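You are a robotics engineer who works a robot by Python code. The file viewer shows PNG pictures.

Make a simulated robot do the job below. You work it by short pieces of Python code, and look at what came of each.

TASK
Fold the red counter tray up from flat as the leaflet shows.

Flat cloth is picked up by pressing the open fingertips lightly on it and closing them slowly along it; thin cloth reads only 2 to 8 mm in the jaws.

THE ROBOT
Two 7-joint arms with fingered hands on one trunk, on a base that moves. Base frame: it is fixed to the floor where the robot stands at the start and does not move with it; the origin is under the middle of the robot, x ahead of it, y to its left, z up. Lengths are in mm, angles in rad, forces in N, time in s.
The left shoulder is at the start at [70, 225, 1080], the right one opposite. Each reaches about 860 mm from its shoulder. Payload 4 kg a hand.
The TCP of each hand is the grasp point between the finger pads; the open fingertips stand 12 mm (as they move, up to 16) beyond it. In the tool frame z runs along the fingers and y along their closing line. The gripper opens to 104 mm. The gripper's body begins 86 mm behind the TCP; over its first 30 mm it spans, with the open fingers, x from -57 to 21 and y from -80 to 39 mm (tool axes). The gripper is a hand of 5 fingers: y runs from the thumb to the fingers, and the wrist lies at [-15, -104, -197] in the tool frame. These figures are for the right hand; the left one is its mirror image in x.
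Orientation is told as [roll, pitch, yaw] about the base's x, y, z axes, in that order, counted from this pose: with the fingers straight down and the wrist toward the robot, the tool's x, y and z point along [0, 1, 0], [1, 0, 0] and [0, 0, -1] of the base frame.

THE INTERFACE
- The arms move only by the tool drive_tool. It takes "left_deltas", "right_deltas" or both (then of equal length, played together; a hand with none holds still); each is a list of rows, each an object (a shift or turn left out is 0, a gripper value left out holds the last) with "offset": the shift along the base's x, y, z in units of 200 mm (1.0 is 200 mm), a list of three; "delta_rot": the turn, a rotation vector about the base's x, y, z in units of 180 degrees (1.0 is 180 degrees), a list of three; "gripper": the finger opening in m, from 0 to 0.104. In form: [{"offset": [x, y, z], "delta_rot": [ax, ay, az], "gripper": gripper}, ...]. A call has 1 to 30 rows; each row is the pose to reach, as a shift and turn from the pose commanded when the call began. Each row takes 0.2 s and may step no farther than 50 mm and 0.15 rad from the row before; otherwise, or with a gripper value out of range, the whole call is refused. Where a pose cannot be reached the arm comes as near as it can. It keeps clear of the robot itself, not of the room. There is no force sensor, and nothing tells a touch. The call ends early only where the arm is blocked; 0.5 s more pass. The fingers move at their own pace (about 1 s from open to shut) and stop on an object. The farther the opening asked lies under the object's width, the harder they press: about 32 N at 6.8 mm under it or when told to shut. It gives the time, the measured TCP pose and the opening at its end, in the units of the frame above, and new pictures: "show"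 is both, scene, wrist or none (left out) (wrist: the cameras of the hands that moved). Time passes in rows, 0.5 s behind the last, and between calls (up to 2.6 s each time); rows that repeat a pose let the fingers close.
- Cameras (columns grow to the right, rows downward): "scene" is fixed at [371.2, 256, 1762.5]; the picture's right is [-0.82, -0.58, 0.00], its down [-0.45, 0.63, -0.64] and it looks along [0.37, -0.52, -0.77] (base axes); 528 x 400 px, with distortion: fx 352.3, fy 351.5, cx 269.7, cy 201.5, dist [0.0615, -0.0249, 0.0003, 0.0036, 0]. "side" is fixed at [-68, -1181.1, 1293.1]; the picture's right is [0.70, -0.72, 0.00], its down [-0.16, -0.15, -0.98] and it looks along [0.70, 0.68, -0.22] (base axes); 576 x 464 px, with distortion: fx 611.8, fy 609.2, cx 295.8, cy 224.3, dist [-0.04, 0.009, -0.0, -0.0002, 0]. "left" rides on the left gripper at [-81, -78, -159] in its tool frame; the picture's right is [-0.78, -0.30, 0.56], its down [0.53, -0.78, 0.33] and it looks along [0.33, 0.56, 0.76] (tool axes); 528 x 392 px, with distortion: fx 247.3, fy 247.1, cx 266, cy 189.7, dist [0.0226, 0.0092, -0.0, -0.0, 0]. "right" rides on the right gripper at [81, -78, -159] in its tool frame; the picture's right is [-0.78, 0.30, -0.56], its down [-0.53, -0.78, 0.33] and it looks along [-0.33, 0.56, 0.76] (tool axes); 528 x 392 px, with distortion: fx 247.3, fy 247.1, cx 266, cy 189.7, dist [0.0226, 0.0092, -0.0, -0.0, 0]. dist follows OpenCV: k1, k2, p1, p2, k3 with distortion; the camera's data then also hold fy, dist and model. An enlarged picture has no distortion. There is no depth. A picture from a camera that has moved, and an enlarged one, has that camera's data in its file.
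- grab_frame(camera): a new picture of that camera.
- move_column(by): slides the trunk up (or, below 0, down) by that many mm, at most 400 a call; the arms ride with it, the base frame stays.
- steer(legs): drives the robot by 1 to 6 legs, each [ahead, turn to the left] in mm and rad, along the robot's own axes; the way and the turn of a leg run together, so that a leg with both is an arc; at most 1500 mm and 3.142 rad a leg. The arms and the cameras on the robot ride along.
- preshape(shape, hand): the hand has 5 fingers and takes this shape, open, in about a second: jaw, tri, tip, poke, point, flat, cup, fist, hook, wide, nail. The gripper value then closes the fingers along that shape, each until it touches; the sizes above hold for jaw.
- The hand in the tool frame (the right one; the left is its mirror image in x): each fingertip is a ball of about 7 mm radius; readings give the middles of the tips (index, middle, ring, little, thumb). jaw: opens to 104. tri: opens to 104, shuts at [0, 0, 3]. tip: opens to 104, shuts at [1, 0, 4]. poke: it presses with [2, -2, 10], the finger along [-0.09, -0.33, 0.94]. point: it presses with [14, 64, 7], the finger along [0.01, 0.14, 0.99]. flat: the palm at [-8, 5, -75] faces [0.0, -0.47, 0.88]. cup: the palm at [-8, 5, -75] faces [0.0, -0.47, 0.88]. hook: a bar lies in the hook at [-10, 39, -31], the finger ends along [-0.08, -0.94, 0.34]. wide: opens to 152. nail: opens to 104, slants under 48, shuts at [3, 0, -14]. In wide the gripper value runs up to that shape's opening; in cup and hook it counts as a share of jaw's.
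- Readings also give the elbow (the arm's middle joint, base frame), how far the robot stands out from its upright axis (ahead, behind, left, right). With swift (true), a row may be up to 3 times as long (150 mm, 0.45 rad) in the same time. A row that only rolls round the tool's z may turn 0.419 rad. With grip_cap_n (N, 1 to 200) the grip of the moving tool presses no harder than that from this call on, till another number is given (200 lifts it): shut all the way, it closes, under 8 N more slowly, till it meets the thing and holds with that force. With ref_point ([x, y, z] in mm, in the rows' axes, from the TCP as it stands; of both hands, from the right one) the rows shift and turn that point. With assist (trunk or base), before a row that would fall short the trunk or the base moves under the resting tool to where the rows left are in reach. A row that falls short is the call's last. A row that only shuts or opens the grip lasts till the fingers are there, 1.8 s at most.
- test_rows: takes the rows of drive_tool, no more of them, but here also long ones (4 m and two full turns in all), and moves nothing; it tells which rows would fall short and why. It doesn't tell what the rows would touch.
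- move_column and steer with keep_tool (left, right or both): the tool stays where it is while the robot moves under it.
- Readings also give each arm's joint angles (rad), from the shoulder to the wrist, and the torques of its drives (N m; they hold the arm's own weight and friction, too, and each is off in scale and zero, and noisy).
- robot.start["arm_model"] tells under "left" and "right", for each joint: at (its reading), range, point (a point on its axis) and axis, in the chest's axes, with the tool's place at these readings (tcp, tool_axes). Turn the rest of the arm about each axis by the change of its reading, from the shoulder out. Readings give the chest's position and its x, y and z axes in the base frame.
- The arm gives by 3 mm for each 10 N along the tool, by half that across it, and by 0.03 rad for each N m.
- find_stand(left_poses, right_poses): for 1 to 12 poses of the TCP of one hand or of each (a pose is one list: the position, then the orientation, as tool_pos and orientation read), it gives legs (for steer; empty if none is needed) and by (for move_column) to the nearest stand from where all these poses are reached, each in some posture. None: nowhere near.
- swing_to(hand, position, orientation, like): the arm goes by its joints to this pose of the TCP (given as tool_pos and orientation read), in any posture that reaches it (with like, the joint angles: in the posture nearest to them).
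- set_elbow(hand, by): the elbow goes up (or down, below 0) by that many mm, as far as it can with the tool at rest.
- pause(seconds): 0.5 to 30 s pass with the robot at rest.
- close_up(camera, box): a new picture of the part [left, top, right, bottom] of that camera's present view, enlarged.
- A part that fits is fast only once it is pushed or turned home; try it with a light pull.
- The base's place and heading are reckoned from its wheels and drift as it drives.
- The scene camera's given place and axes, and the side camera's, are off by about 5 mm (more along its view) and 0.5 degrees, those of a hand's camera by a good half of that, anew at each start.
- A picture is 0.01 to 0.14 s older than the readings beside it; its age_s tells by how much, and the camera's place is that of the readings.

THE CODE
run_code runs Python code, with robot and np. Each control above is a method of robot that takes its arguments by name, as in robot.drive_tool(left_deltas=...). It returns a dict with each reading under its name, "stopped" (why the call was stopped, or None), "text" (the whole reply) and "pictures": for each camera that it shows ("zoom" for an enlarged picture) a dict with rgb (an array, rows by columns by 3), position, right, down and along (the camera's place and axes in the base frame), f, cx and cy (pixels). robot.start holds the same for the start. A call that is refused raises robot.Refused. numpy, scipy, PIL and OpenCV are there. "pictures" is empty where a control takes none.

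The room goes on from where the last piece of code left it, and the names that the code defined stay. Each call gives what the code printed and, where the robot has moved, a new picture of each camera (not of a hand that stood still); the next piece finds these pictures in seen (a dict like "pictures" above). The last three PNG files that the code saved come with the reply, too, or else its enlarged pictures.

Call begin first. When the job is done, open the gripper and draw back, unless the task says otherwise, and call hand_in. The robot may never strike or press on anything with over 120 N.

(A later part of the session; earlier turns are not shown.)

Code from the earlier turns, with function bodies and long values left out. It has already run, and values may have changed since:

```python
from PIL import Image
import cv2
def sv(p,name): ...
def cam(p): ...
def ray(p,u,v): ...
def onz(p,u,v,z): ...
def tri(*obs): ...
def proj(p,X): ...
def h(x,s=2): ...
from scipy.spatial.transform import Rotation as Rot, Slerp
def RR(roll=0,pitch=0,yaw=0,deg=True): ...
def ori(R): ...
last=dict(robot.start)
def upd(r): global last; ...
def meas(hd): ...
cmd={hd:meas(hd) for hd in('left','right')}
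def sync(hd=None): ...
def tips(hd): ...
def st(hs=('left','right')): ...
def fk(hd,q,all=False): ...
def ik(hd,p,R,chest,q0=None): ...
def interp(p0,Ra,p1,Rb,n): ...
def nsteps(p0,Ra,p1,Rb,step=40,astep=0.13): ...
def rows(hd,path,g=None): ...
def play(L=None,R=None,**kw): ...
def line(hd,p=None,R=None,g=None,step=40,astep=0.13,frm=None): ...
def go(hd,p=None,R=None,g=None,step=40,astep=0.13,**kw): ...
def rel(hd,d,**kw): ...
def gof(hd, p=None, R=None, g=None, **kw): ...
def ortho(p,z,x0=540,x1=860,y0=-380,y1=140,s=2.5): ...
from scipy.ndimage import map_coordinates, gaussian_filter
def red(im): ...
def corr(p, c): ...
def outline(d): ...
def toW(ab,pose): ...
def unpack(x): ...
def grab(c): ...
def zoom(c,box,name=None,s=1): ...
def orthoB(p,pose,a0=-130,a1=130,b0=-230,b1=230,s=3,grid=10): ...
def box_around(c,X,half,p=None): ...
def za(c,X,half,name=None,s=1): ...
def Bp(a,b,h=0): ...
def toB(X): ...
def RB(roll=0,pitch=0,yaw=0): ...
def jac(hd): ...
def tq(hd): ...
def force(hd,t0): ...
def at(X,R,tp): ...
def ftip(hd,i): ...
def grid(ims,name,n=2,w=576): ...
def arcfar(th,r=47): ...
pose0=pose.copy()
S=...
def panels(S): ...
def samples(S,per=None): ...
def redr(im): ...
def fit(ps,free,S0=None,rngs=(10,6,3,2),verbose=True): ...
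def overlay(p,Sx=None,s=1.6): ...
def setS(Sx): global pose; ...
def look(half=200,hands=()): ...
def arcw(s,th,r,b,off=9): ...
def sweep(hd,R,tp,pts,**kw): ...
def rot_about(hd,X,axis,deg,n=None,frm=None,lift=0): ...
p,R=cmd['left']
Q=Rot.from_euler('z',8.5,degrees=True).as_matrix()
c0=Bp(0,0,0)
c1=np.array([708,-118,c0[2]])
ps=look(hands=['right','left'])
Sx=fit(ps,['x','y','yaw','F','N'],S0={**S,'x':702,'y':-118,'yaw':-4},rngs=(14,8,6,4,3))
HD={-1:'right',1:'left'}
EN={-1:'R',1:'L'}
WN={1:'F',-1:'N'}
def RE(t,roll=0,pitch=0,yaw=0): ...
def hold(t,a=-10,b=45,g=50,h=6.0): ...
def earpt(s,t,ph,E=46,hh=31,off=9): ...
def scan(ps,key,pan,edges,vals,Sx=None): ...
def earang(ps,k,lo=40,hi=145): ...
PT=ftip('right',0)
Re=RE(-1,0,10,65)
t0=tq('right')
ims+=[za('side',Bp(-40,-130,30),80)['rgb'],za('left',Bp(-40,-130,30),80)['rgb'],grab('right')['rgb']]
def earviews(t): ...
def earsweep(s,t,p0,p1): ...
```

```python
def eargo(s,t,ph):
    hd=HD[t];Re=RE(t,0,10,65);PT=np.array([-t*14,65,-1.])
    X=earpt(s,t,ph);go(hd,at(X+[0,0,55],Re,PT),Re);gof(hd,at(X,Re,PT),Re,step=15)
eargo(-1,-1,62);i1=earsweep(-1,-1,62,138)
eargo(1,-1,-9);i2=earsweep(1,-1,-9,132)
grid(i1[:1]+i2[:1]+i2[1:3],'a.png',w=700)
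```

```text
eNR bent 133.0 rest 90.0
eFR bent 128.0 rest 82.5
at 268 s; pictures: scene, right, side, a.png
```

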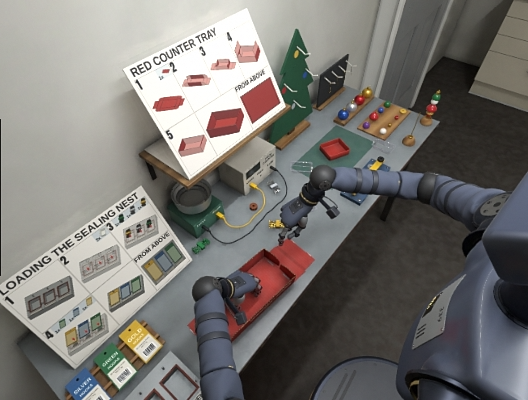

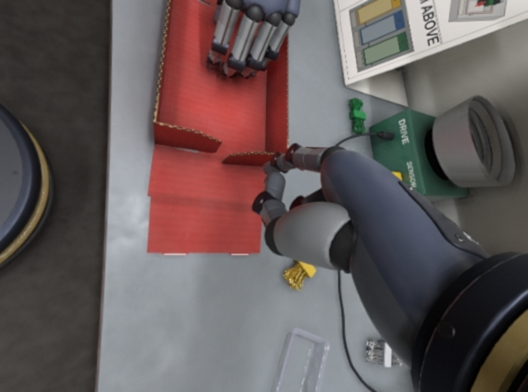

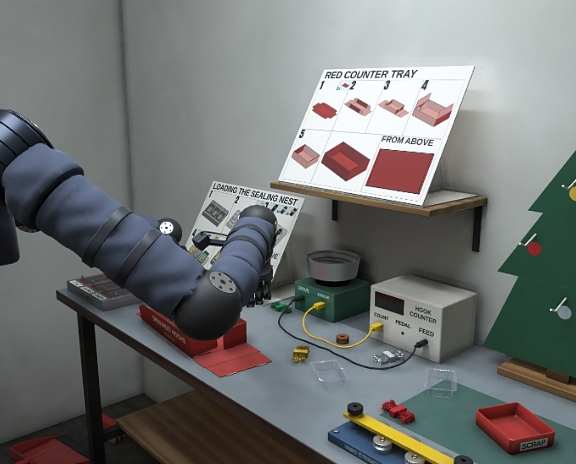

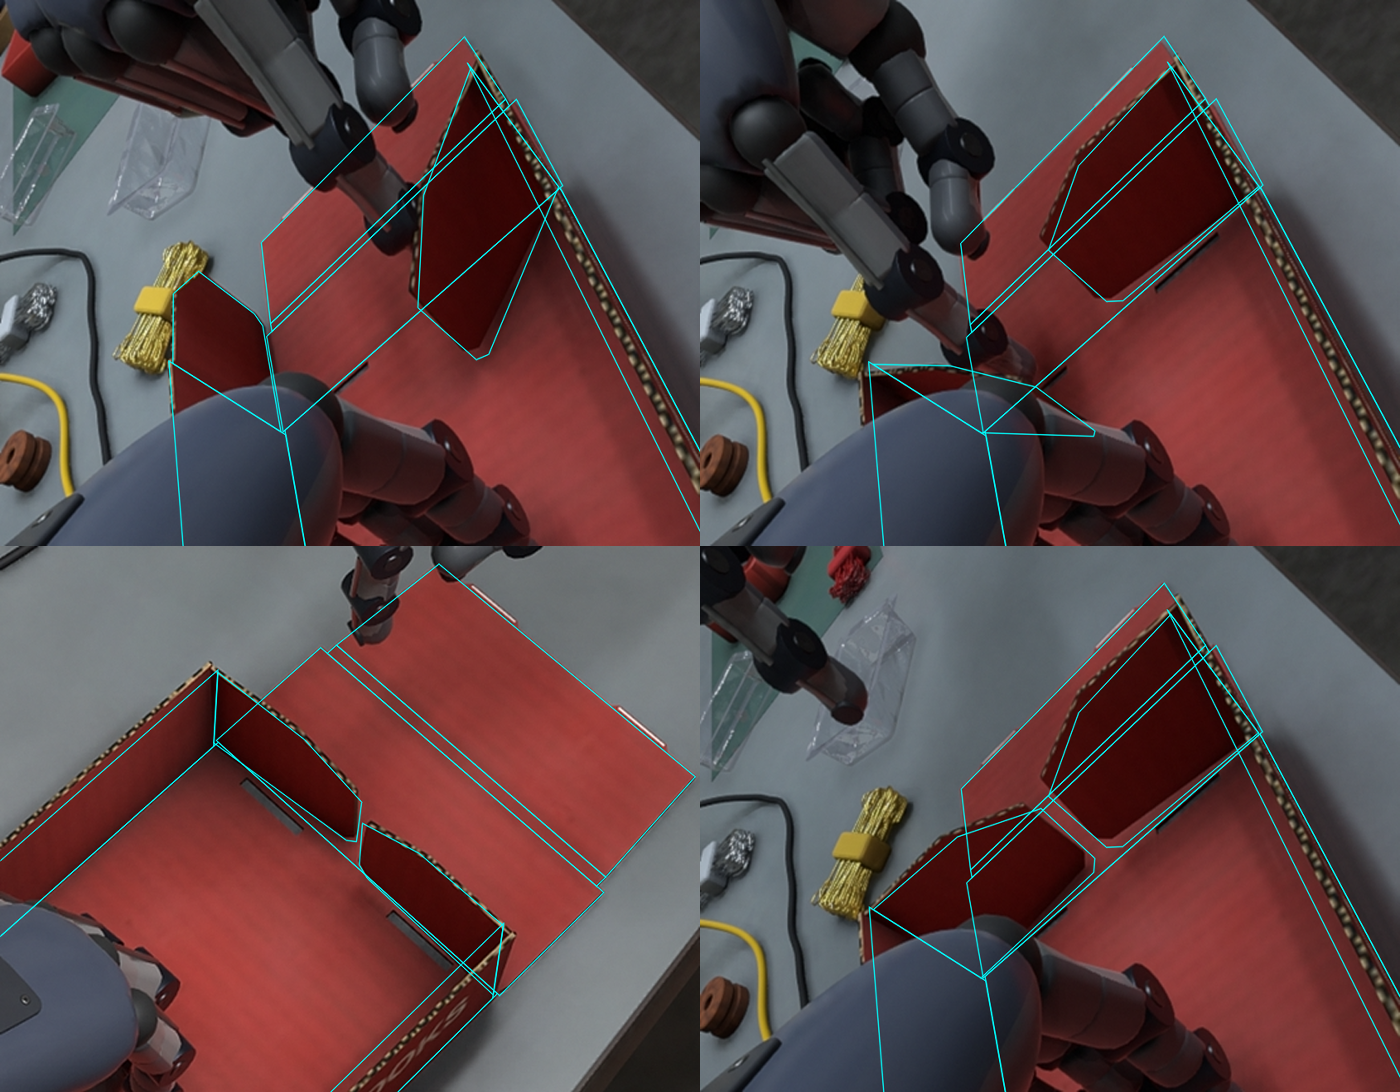

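```python
eargo(1,-1,62);i2=earsweep(1,-1,62,142)
rel('left',[0,0,95],step=15);go('left',Bp(-20,150,130),RE(1,0,10,65))
go('right',Bp(0,-130,110),RE(-1,0,0,90))
ps=look(hands=['right','left']);setS(fit(ps,['x','y','yaw','F','N'],rngs=(6,4,3)))
hold(-1)
upd(robot.preshape(shape='point',hand='left'));print(last['left_fingertips'])
eargo(-1,1,-9);i3=earsweep(-1,1,-9,139)
grid(i2[1:2]+i3[:3],'a.png',w=700)
```

```text
eFR bent 142.5 rest 95.0
{'x': 701.5, 'y': -118.4, 'yaw': -9.8, 'F': 86.8, 'N': 83.6} med 0.62 [111, 122, 124, 105]
hold [ -9.2 -43.7  13.2] [-4.9 -4.2 17.5]
[[-15.0, 67.2, -3.5], [11.0, -7.0, -55.3], [25.6, -9.8, -56.6], [38.2, -9.1, -62.2], [-16.7, 39.1, -24.6]]
eNL bent 136.5 rest 93.5
at 307 s; pictures: scene, right, left, side, a.png
```

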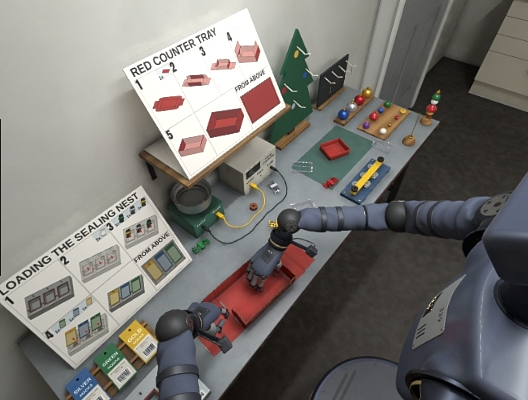

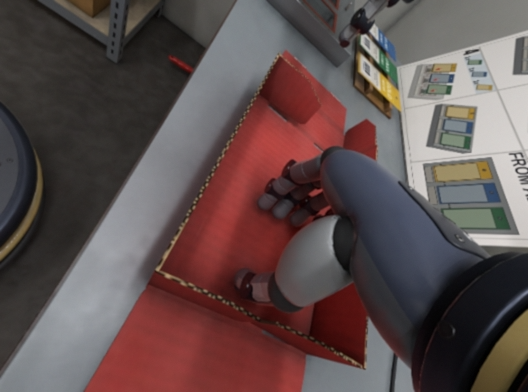

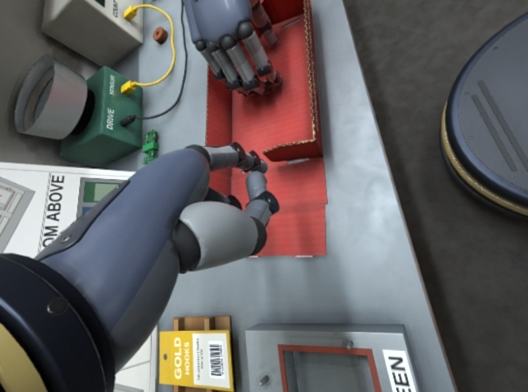

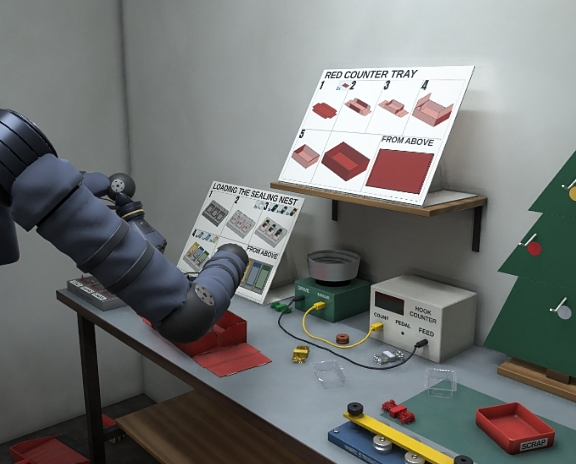

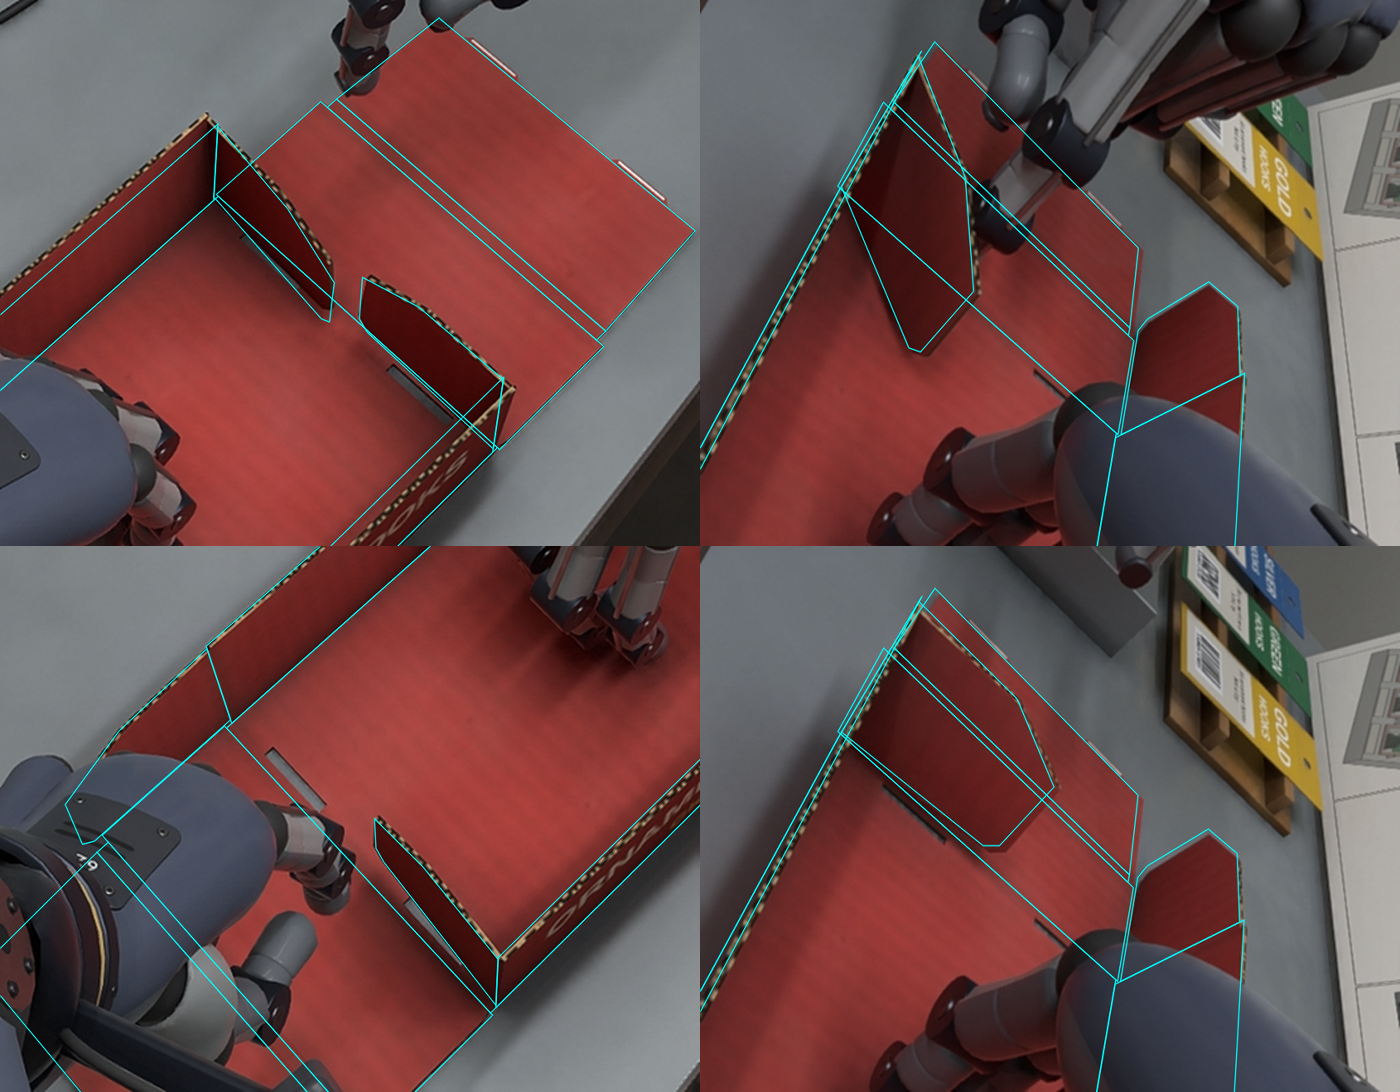

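```python
eargo(1,1,-9);i3=earsweep(1,1,-9,138)
rel('right',[0,0,95],step=15)
gof('right',Bp(-10,-190,130),RE(-1,0,0,75));gof('left',Bp(-10,190,130),RE(1,0,0,75))
def survey(hands=('right','left'),ears=True):
    ps=look(half=190,hands=hands);setS(fit(ps,['x','y','yaw'],rngs=(6,4,3)))
    c=Bp(0,0,25);pz=[za('scene',c,125),za('side',c,110)]+[za(k,c,150) for k in hands]
    for k in('F','N'): S[k]=scan(pz,k,k,[(1,2)],np.arange(70,110,.5))
    if ears:
        for k in('eFL','eNL','eFR','eNR'): S[k]=earang(pz,k,65,115)
    print('t',last['clock'],{k:round(v,1) for k,v in S.items()});return pz
pz=survey();grid([overlay(p) for p in pz],'a.png',w=760)
```

```text
eFL bent 138.5 rest 94.0
{'x': 701.7, 'y': -118.9, 'yaw': -9.9} med 0.77 [124, 108, 139, 138]
t 327.5 {'x': 701.7, 'y': -118.9, 'z': 740.0, 'yaw': -9.9, 'rx': 0, 'ry': 0, 'F': 87.5, 'N': 82.5, 'eFL': 94.5, 'eFR': 93.0, 'eNL': 93.0, 'eNR': 91.5, 'L': 0.0, 'R': 0.0, 'L1': 0.0, 'L2': 0.0, 'R1': 0.0, 'R2': 0.0}
at 328 s; pictures: scene, right, left, side, a.png
```

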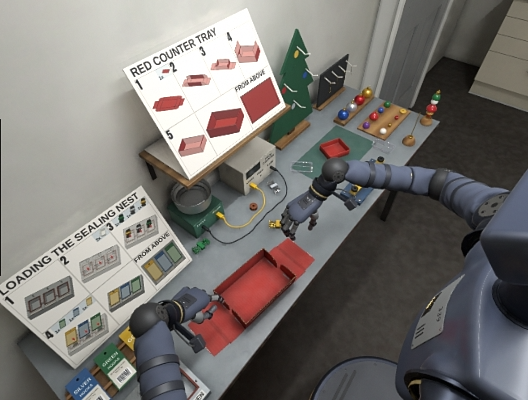

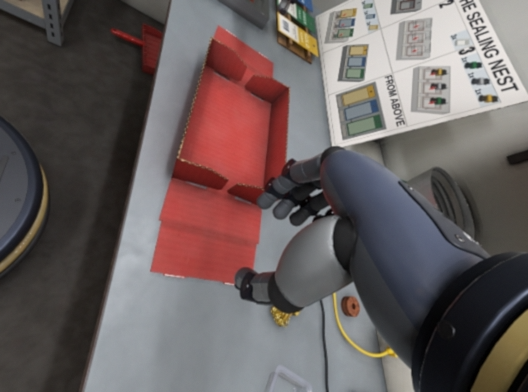

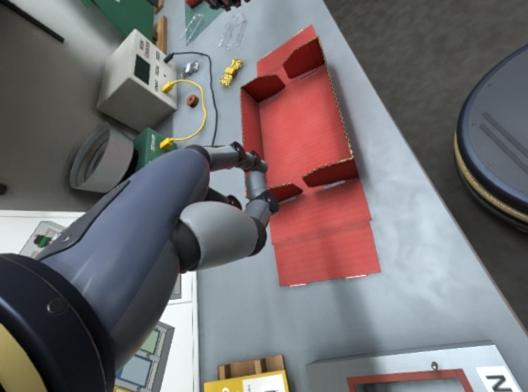

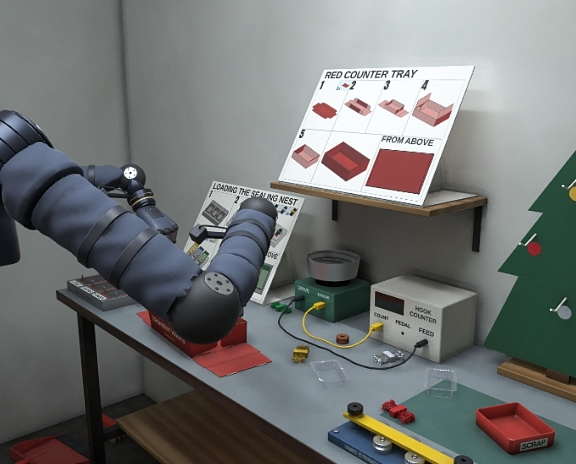

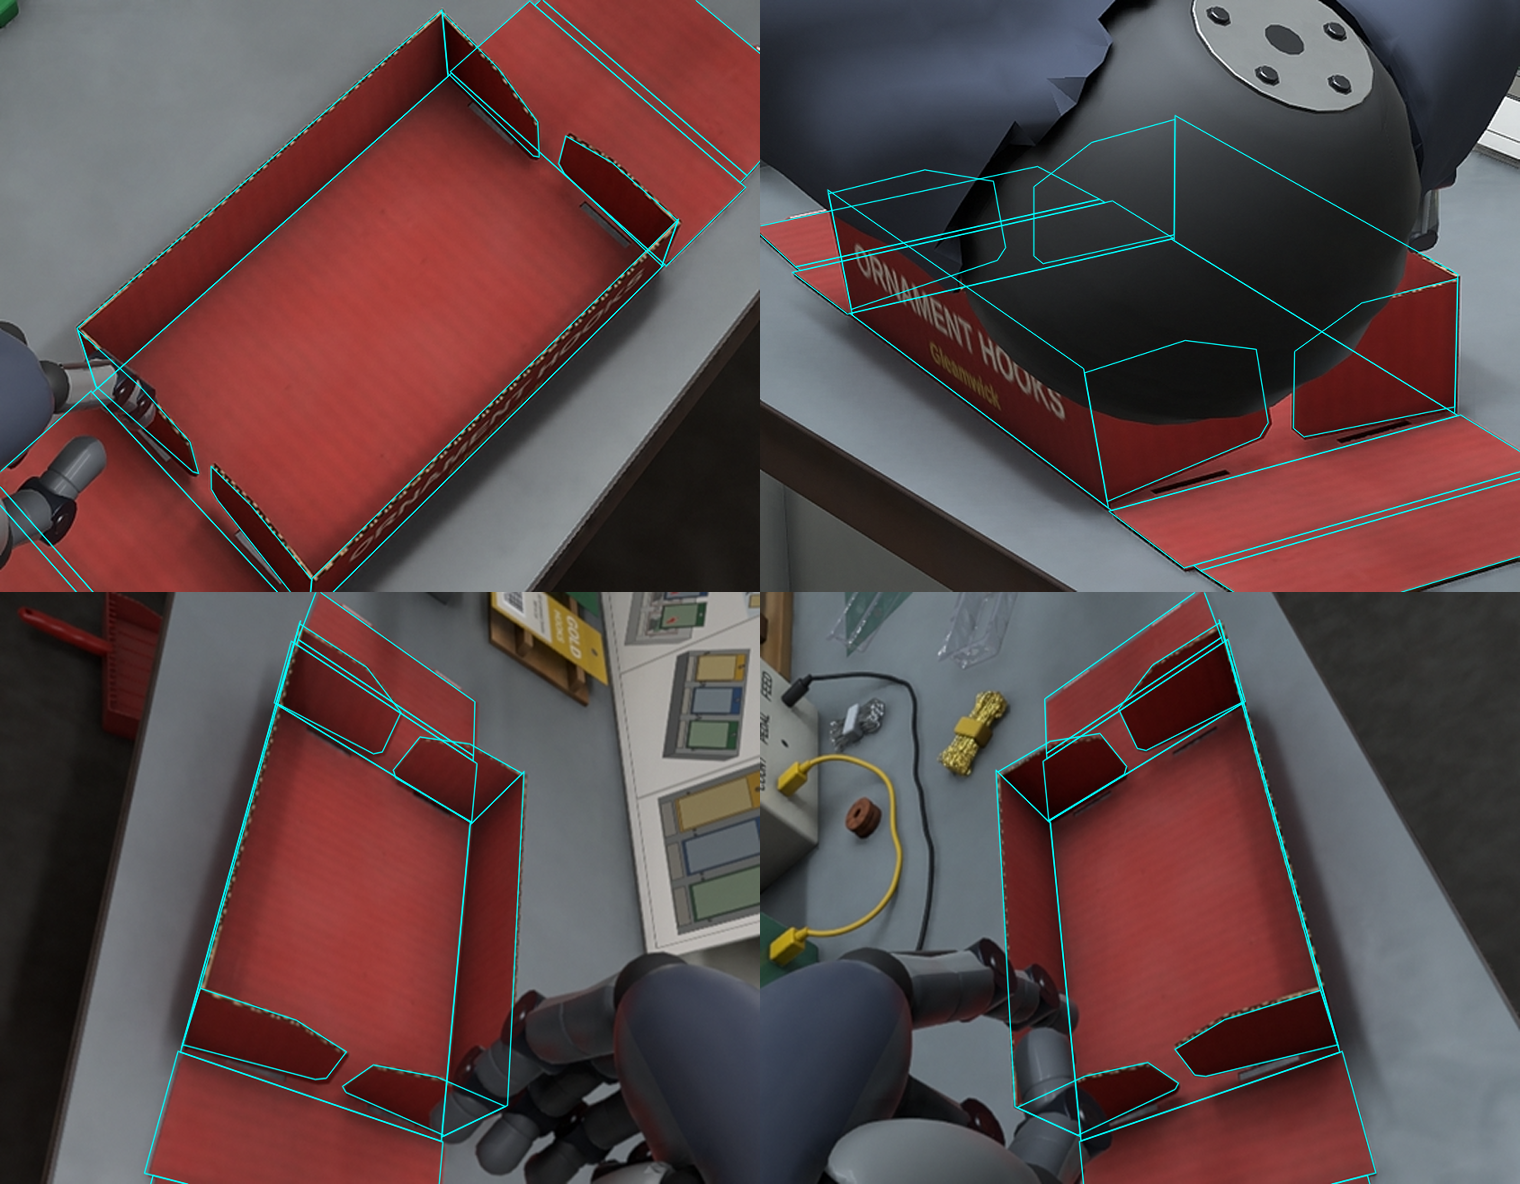

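```python
p_old=pz
for i in range(2):
    upd(robot.pause(seconds=30));pz=survey()
a=cv2.resize(p_old[0]['rgb'],None,fx=2,fy=2,interpolation=cv2.INTER_CUBIC);b=cv2.resize(pz[0]['rgb'],None,fx=2,fy=2,interpolation=cv2.INTER_CUBIC)
Image.fromarray(np.clip(128+2*(a.astype(int)-b),0,255).astype(np.uint8)).save('a.png')
```

```text
{'x': 701.9, 'y': -118.8, 'yaw': -9.8} med 0.8 [123, 106, 138, 139]
t 357.5 {'x': 701.9, 'y': -118.8, 'z': 740.0, 'yaw': -9.8, 'rx': 0, 'ry': 0, 'F': 87.5, 'N': 82.0, 'eFL': 94.5, 'eFR': 93.5, 'eNL': 93.0, 'eNR': 91.0, 'L': 0.0, 'R': 0.0, 'L1': 0.0, 'L2': 0.0, 'R1': 0.0, 'R2': 0.0}
{'x': 701.9, 'y': -118.8, 'yaw': -9.8} med 0.81 [125, 106, 135, 135]
t 387.5 {'x': 701.9, 'y': -118.8, 'z': 740.0, 'yaw': -9.8, 'rx': 0, 'ry': 0, 'F': 87.5, 'N': 82.0, 'eFL': 94.5, 'eFR': 93.5, 'eNL': 93.0, 'eNR': 91.0, 'L': 0.0, 'R': 0.0, 'L1': 0.0, 'L2': 0.0, 'R1': 0.0, 'R2': 0.0}
at 388 s; pictures: scene, side, a.png
```

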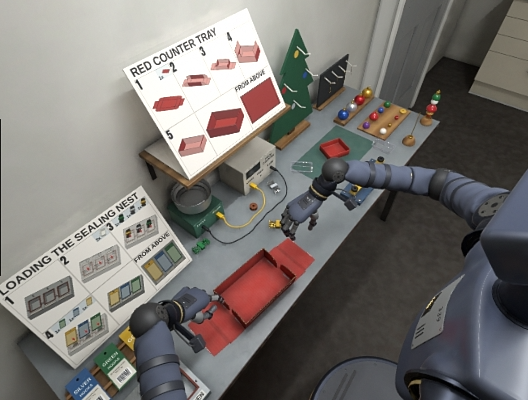

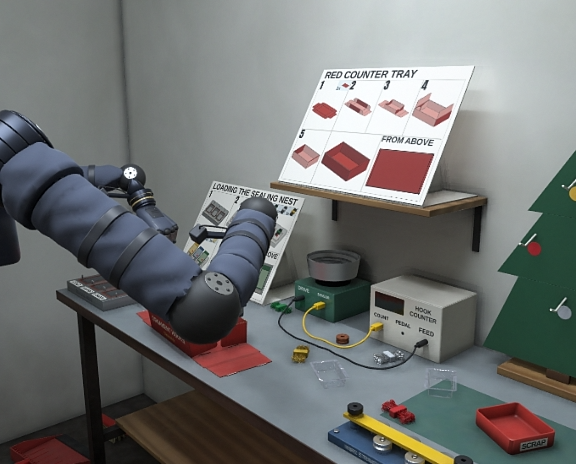

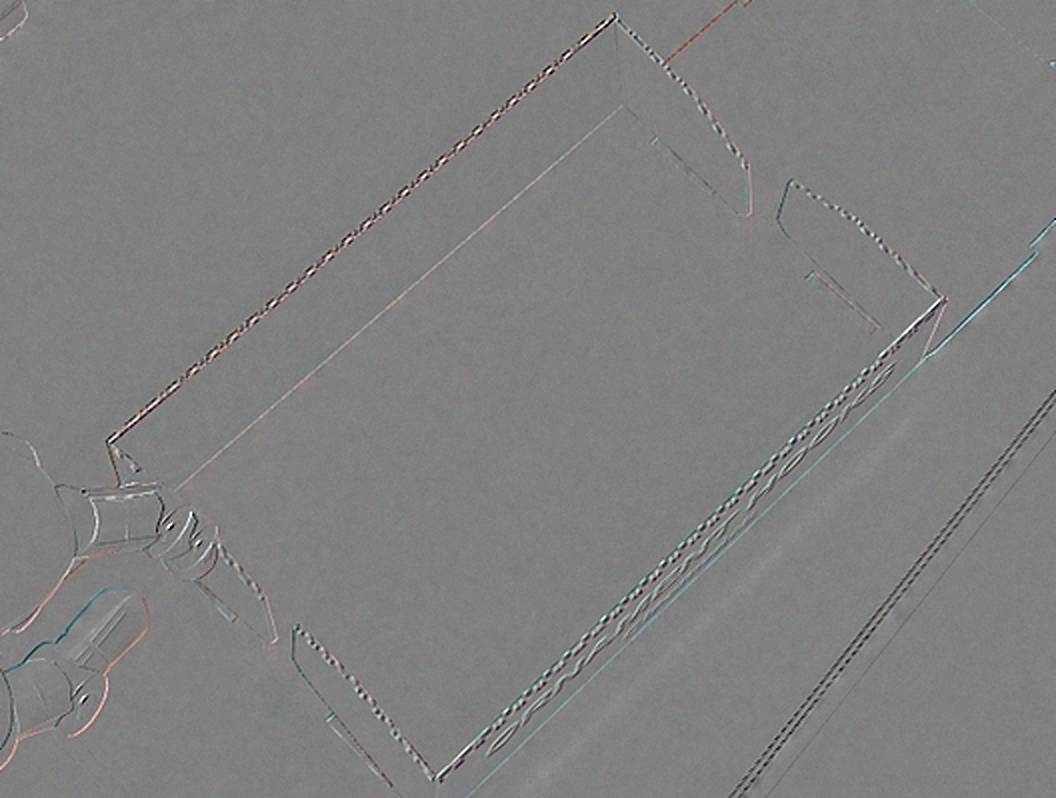

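```python
hold(-1,a=-5,b=50,g=44,h=8)
PTl=np.array([-15,66,-2.]);Rp=RB(0,5,-25)
go('left',at(Bp(-95,60,110),Rp,PTl),Rp);gof('left',at(Bp(-95,60,38),Rp,PTl),Rp,step=15)
t0=tq('left')
for aa in [-82,-77,-73,-70]:
    go('left',at(Bp(aa,60,38),Rp,PTl),step=4)
    pz=[za('scene',Bp(-66,20,40),80),za('right',Bp(-66,20,40),100)]
    print(aa,toB(tips('left'))[0],force('left',t0),scan(pz,'N','N',[(1,2)],np.arange(70,110,.5)))
i1=[overlay(p) for p in pz]
go('left',at(Bp(-95,60,38),Rp,PTl),step=4)
pz=[za('scene',Bp(-66,20,40),80),za('right',Bp(-66,20,40),100)]
print(scan(pz,'N','N',[(1,2)],np.arange(70,110,.5)))
grid(i1+[overlay(p) for p in pz],'a.png',w=700)
```

```text
hold [ -4.5 -50.   12.8] [-1.1 -1.5  8.7]
-82 [-84.1  63.5  35. ] [-2.4  1.6  1.6] 82.0
-77 [-80.6  63.7  36.5] [-0.7  0.4 -0.2] 83.5
-73 [-76.6  62.8  35.2] [-1.6 -0.2 -0.5] 87.0
-70 [-74.6  64.3  33.7] [-2.3  1.9  0.6] 90.0
87.5
at 403 s; pictures: scene, right, left, side, a.png
```

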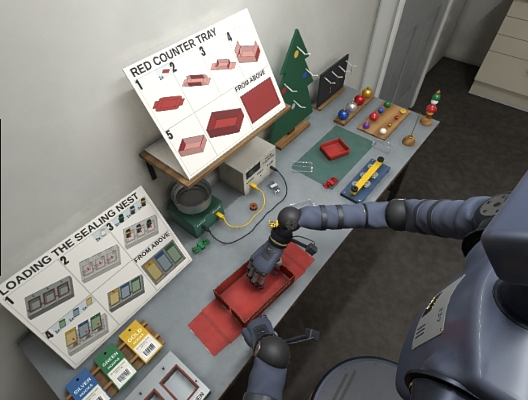

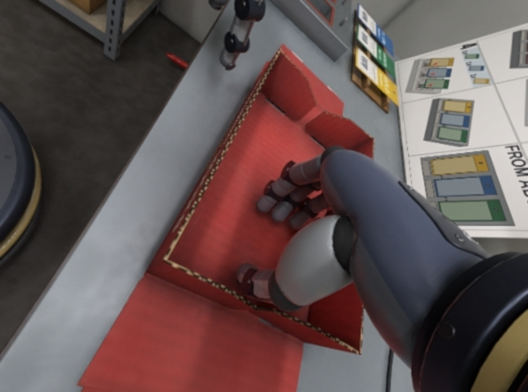

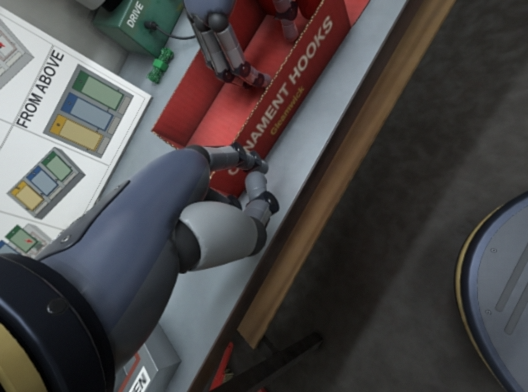

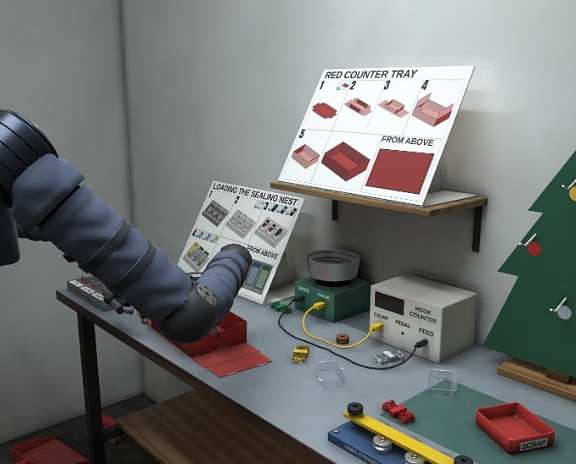

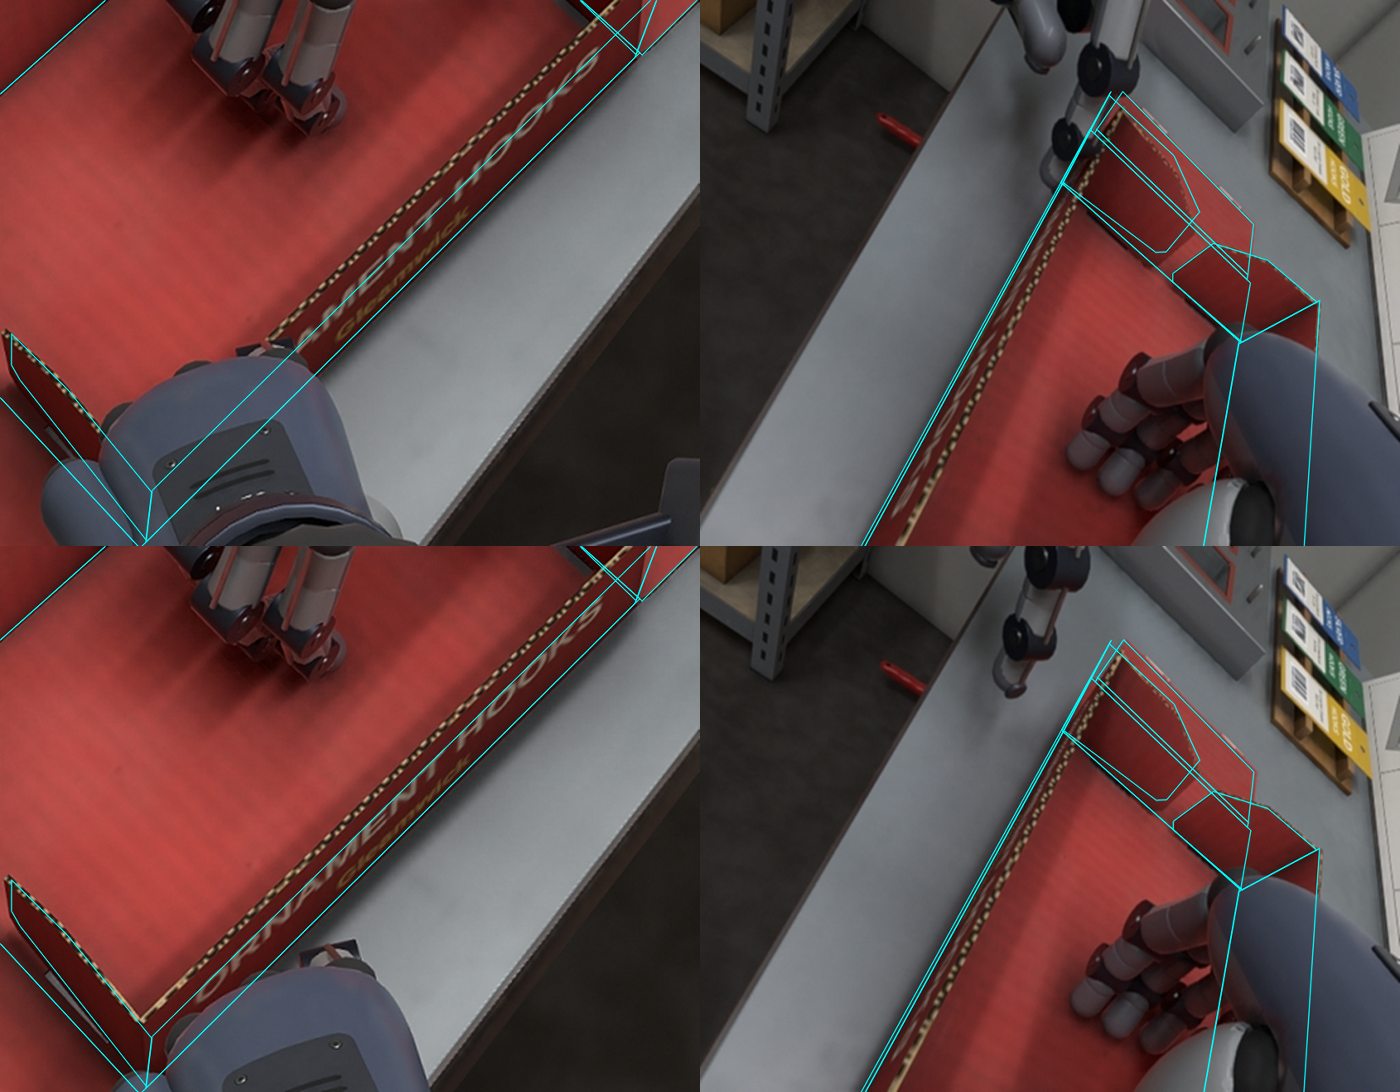

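```python
S['N']=87.5
rel('left',[0,0,70]);rel('right',[0,0,95],step=15);go('right',Bp(-10,-220,130),RE(-1,0,0,80))
chest=np.array(last['chest position'])
for t in(-1,1):
    print(t,[(lambda s:f'{s[1]:.0f}/{s[2]:.2f}')(ik(HD[t],Bp(a,t*b,h_),RE(t,0,pi,90),chest,last[HD[t]+'_joint angles'])) for a,b,h_,pi in[(-8,104,32,38),(-8,104,32,25),(-8,90,55,0),(-8,150,80,-25),(-100,180,0,-30)]])
hold(1,a=-3,b=22,g=70,h=8)
def edge_in(X): return (toW(np.array([[0,0.]]),pose0)[0]*0+0)[0]+((X[0]-pose0[0])*np.cos(np.radians(pose0[3]))+(X[1]-pose0[1])*np.sin(np.radians(pose0[3])))+117
print(edge_in(Bp(-50,-204)))
rel('left',[-62,0,0],step=4)
ps=look(hands=['right','left']);setS(fit(ps,['x','y','yaw'],S0={**S,'x':S['x']-56},rngs=(14,8,4,3)))
print(edge_in(Bp(-50,-204)),edge_in(Bp(0,0)))
grid([overlay(p) for p in ps],'a.png',w=700)
```

```text
-1 ['0/0.64', '0/0.77', '0/0.95', '0/0.86', '0/0.90']
1 ['0/0.66', '0/0.75', '0/0.82', '0/0.55', '0/0.74']
hold [-3.9 19.8 11.6] [ 0.1 -1.2  5.3]
45.41667064800009
{'x': 659.4, 'y': -118.7, 'yaw': -10.5} med 0.8 [93, 94, 112, 74]
0.5086334232040315 73.33983710248563
at 418 s; pictures: scene, right, left, side, a.png
```

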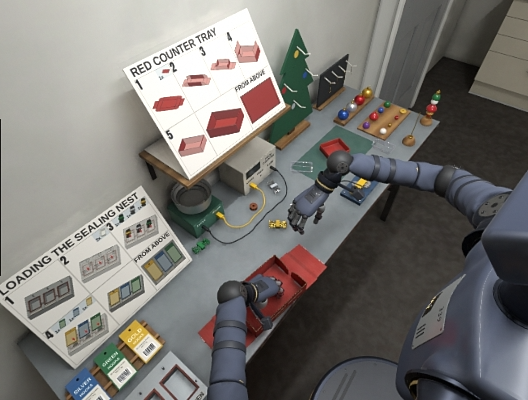

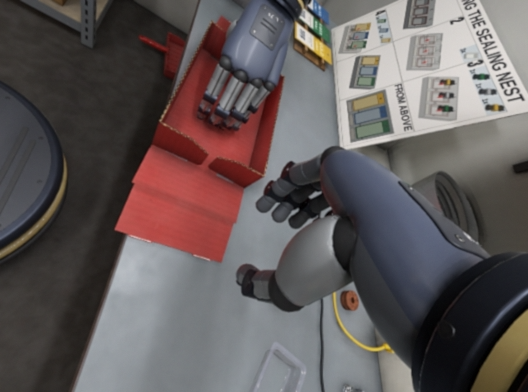

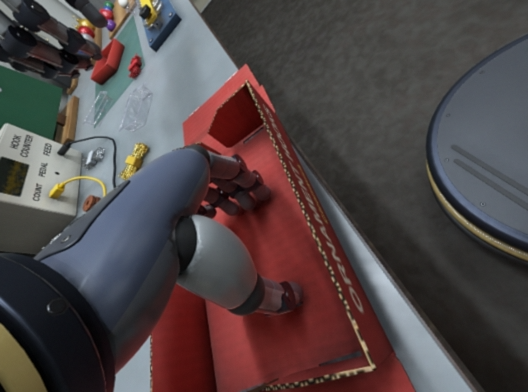

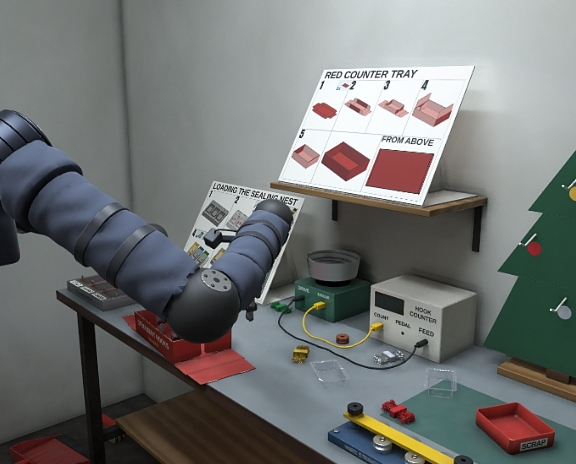

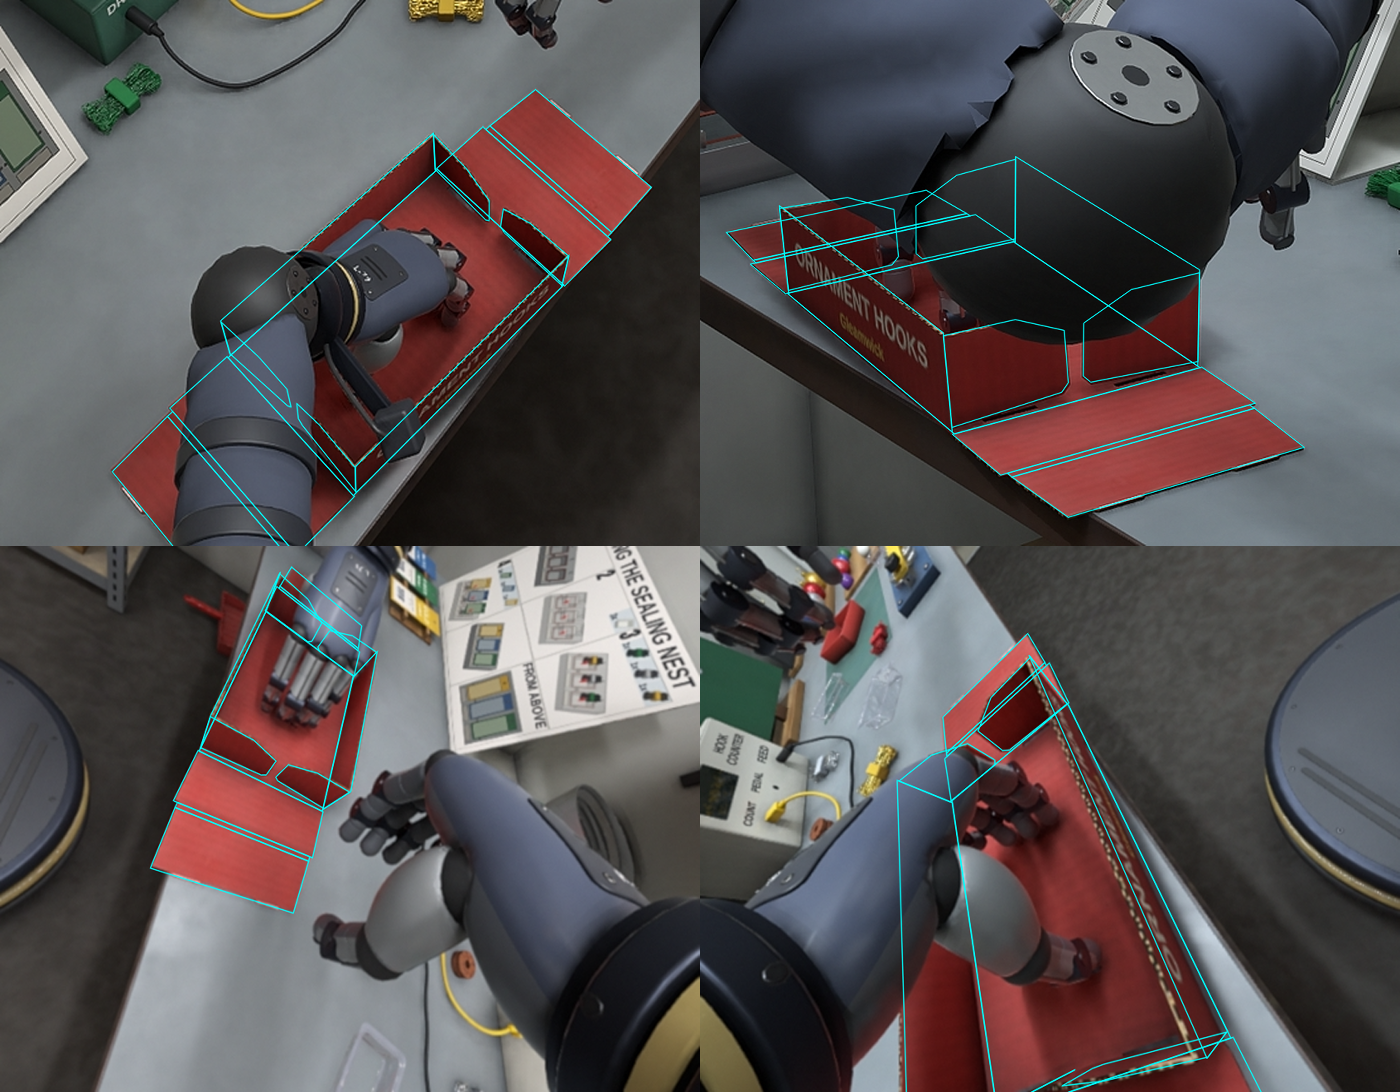

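```python
def reseat(t,a,b,g=None,h=6.0):
    hd=HD[t];p,R=cmd[hd];go(hd,np.array([p[0],p[1],741.5+24]),step=6);gof(hd,Bp(a,t*b,22),RE(t,0,0,90),g=g,step=15);t0=tq(hd);go(hd,Bp(a,t*b,h),step=4);print('hold',toB(meas(hd)[0]),force(hd,t0))
reseat(1,2,15,h=7)
rel('left',[-24,0,0],step=3)
ps=look(hands=['right']);setS(fit(ps,['x','y','yaw'],S0={**S,'x':S['x']-17},rngs=(10,6,4,3)))
print(edge_in(Bp(-50,-204)),edge_in(Bp(0,0)))
reseat(1,-2,35,g=60,h=5)
ps=look(hands=['right']);setS(fit(ps,['x','y','yaw'],rngs=(6,4,3)))
print(edge_in(Bp(-50,-204)),edge_in(Bp(0,0)))
upd(robot.preshape(shape='nail',hand='right'));go('right',g=40);TH=ftip('right',4);print(last['right_fingertips'])
Rt=RE(-1,0,-30,80)
go('right',at(Bp(-55,-260,80),Rt,TH),Rt);st();print(last['right_elbow'])
```

```text
hold [ 1.4 16.  12.8] [-1.5  2.2 11.7]
{'x': 639.9, 'y': -121.7, 'yaw': -8.9} med 0.97 [86, 72, 95]
-13.10655138908615 54.13625985708304
hold [-1.4 33.6 11.8] [-0.7  1.8 13. ]
{'x': 638.0, 'y': -120.6, 'yaw': -8.9} med 0.84 [89, 75, 98]
-15.038666742344788 52.14339556323078
[[0.7, 26.9, -13.8], [-9.4, -3.0, -46.8], [-24.6, -6.8, -55.1], [-35.9, -7.9, -61.2], [1.3, -27.8, -15.2]]
left pos [644.  -88.4 753.2] err [ 0.6 -1.6  6.7] ori [  0.3  -0.3 -98.6] open 59.5 jaw q [0.88, 0.482, -1.306, 1.426, 1.529, -0.993, -1.018]
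right pos [ 557.9 -340.6  822.6] err [ 3.  -1.2  0.4] ori [ -0.3 -30.3  71.2] open 40.6 nail q [-0.208, 0.974, -0.188, 1.854, 2.084, -0.876, -1.485]
[220.3, -612.0, 1009.3]
at 433 s; pictures: scene, right, left, side, 760_zoom.png, 768_zoom.png, 770_zoom.png
```

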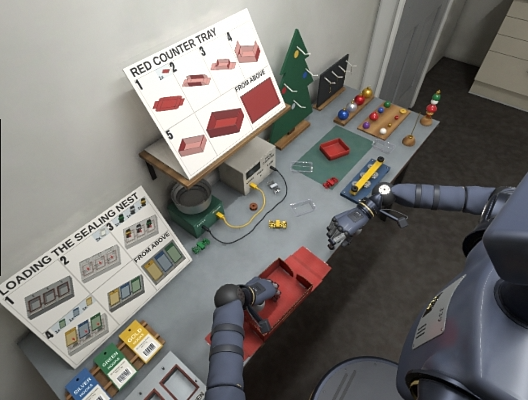

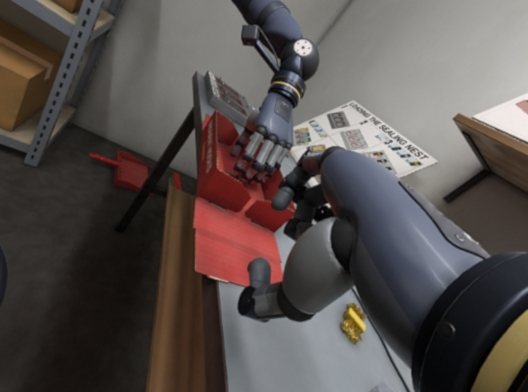

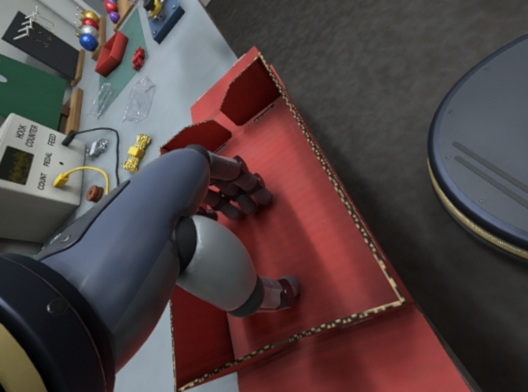

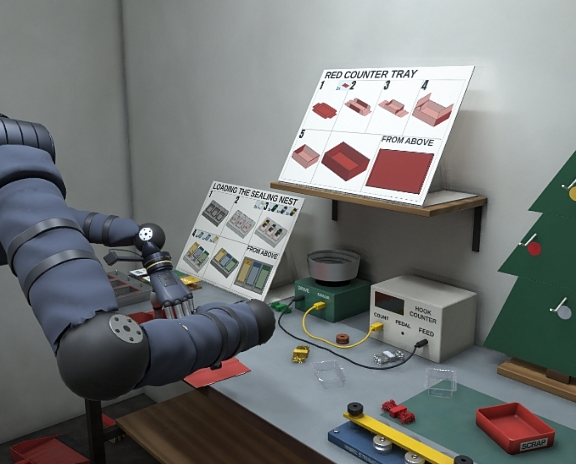

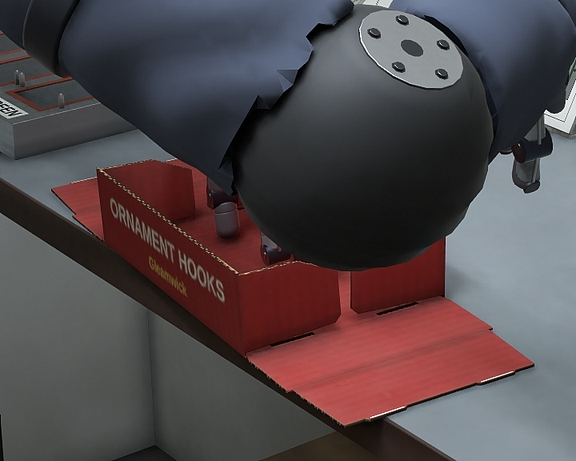

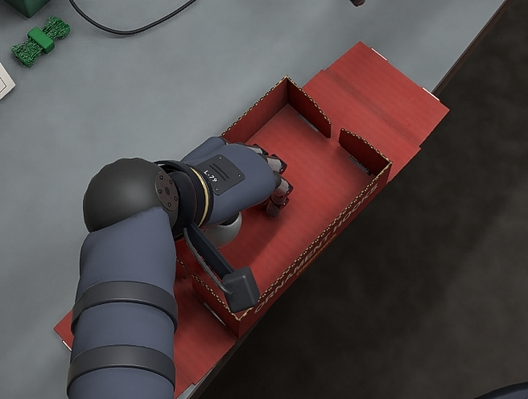

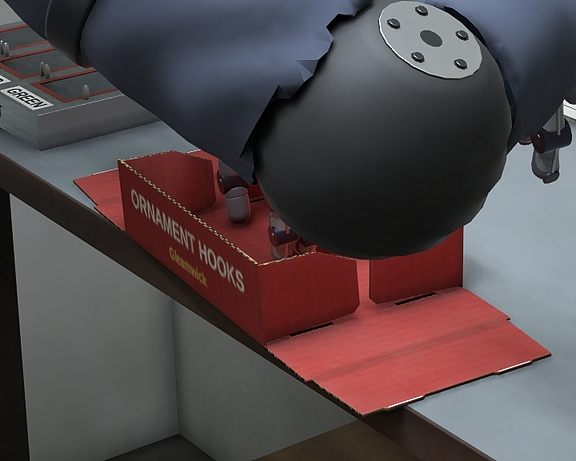

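```python
reseat(1,0,50,g=42,h=5)
def endpt(t,al,a,r=41,off=8.5,bmax=44):
    be=bmax*min(max(al,0)/42,1);A=np.radians(al);B=np.radians(al+be)
    o=54.5*np.cos(A)+r*np.cos(B)+off*np.sin(B);hh=54.5*np.sin(A)+r*np.sin(B)-off*np.cos(B)
    return Bp(a,t*(106.3+o),hh)
print(edge_in(Bp(-52,-202)),edge_in(Bp(-58,-240)))
gof('right',at(Bp(-60,-238,30),Rt,TH),Rt);gof('right',at(Bp(-58,-238,-11),Rt,TH),Rt,step=8)
t0=tq('right')
gof('right',at(Bp(-53,-203,-11),Rt,TH),Rt,step=6);print(toB(tips('right')),force('right',t0))
ims=[za('right',Bp(-50,-190,0),70)['rgb']]
sweep('right',Rt,TH,[endpt(-1,al,-52) for al in [0,4,8,12,16,20]],step=5);print(toB(tips('right'))[4],force('right',t0))
ims+=[za('right',Bp(-50,-170,30),80)['rgb'],za('scene',Bp(0,-150,30),100)['rgb'],za('left',Bp(0,-150,30),100)['rgb']]
grid(ims,'a.png',w=700)
```

```text
hold [ 0.9 49.1 11.6] [ 0.   1.7 15. ]
-16.861178514794034 -26.073783878406118
[[ -44.4 -155.5   13.4]
 [ -41.7 -199.1   26.7]
 [ -28.  -209.1   31.9]
 [ -17.6 -215.    36.5]
 [ -53.4 -202.5  -13.1]] [-1.9 -2.3  1.3]
[ -51.8 -194.9   36.9] [-1.2 -1.5 -1. ]
at 447 s; pictures: scene, right, left, side, a.png
```

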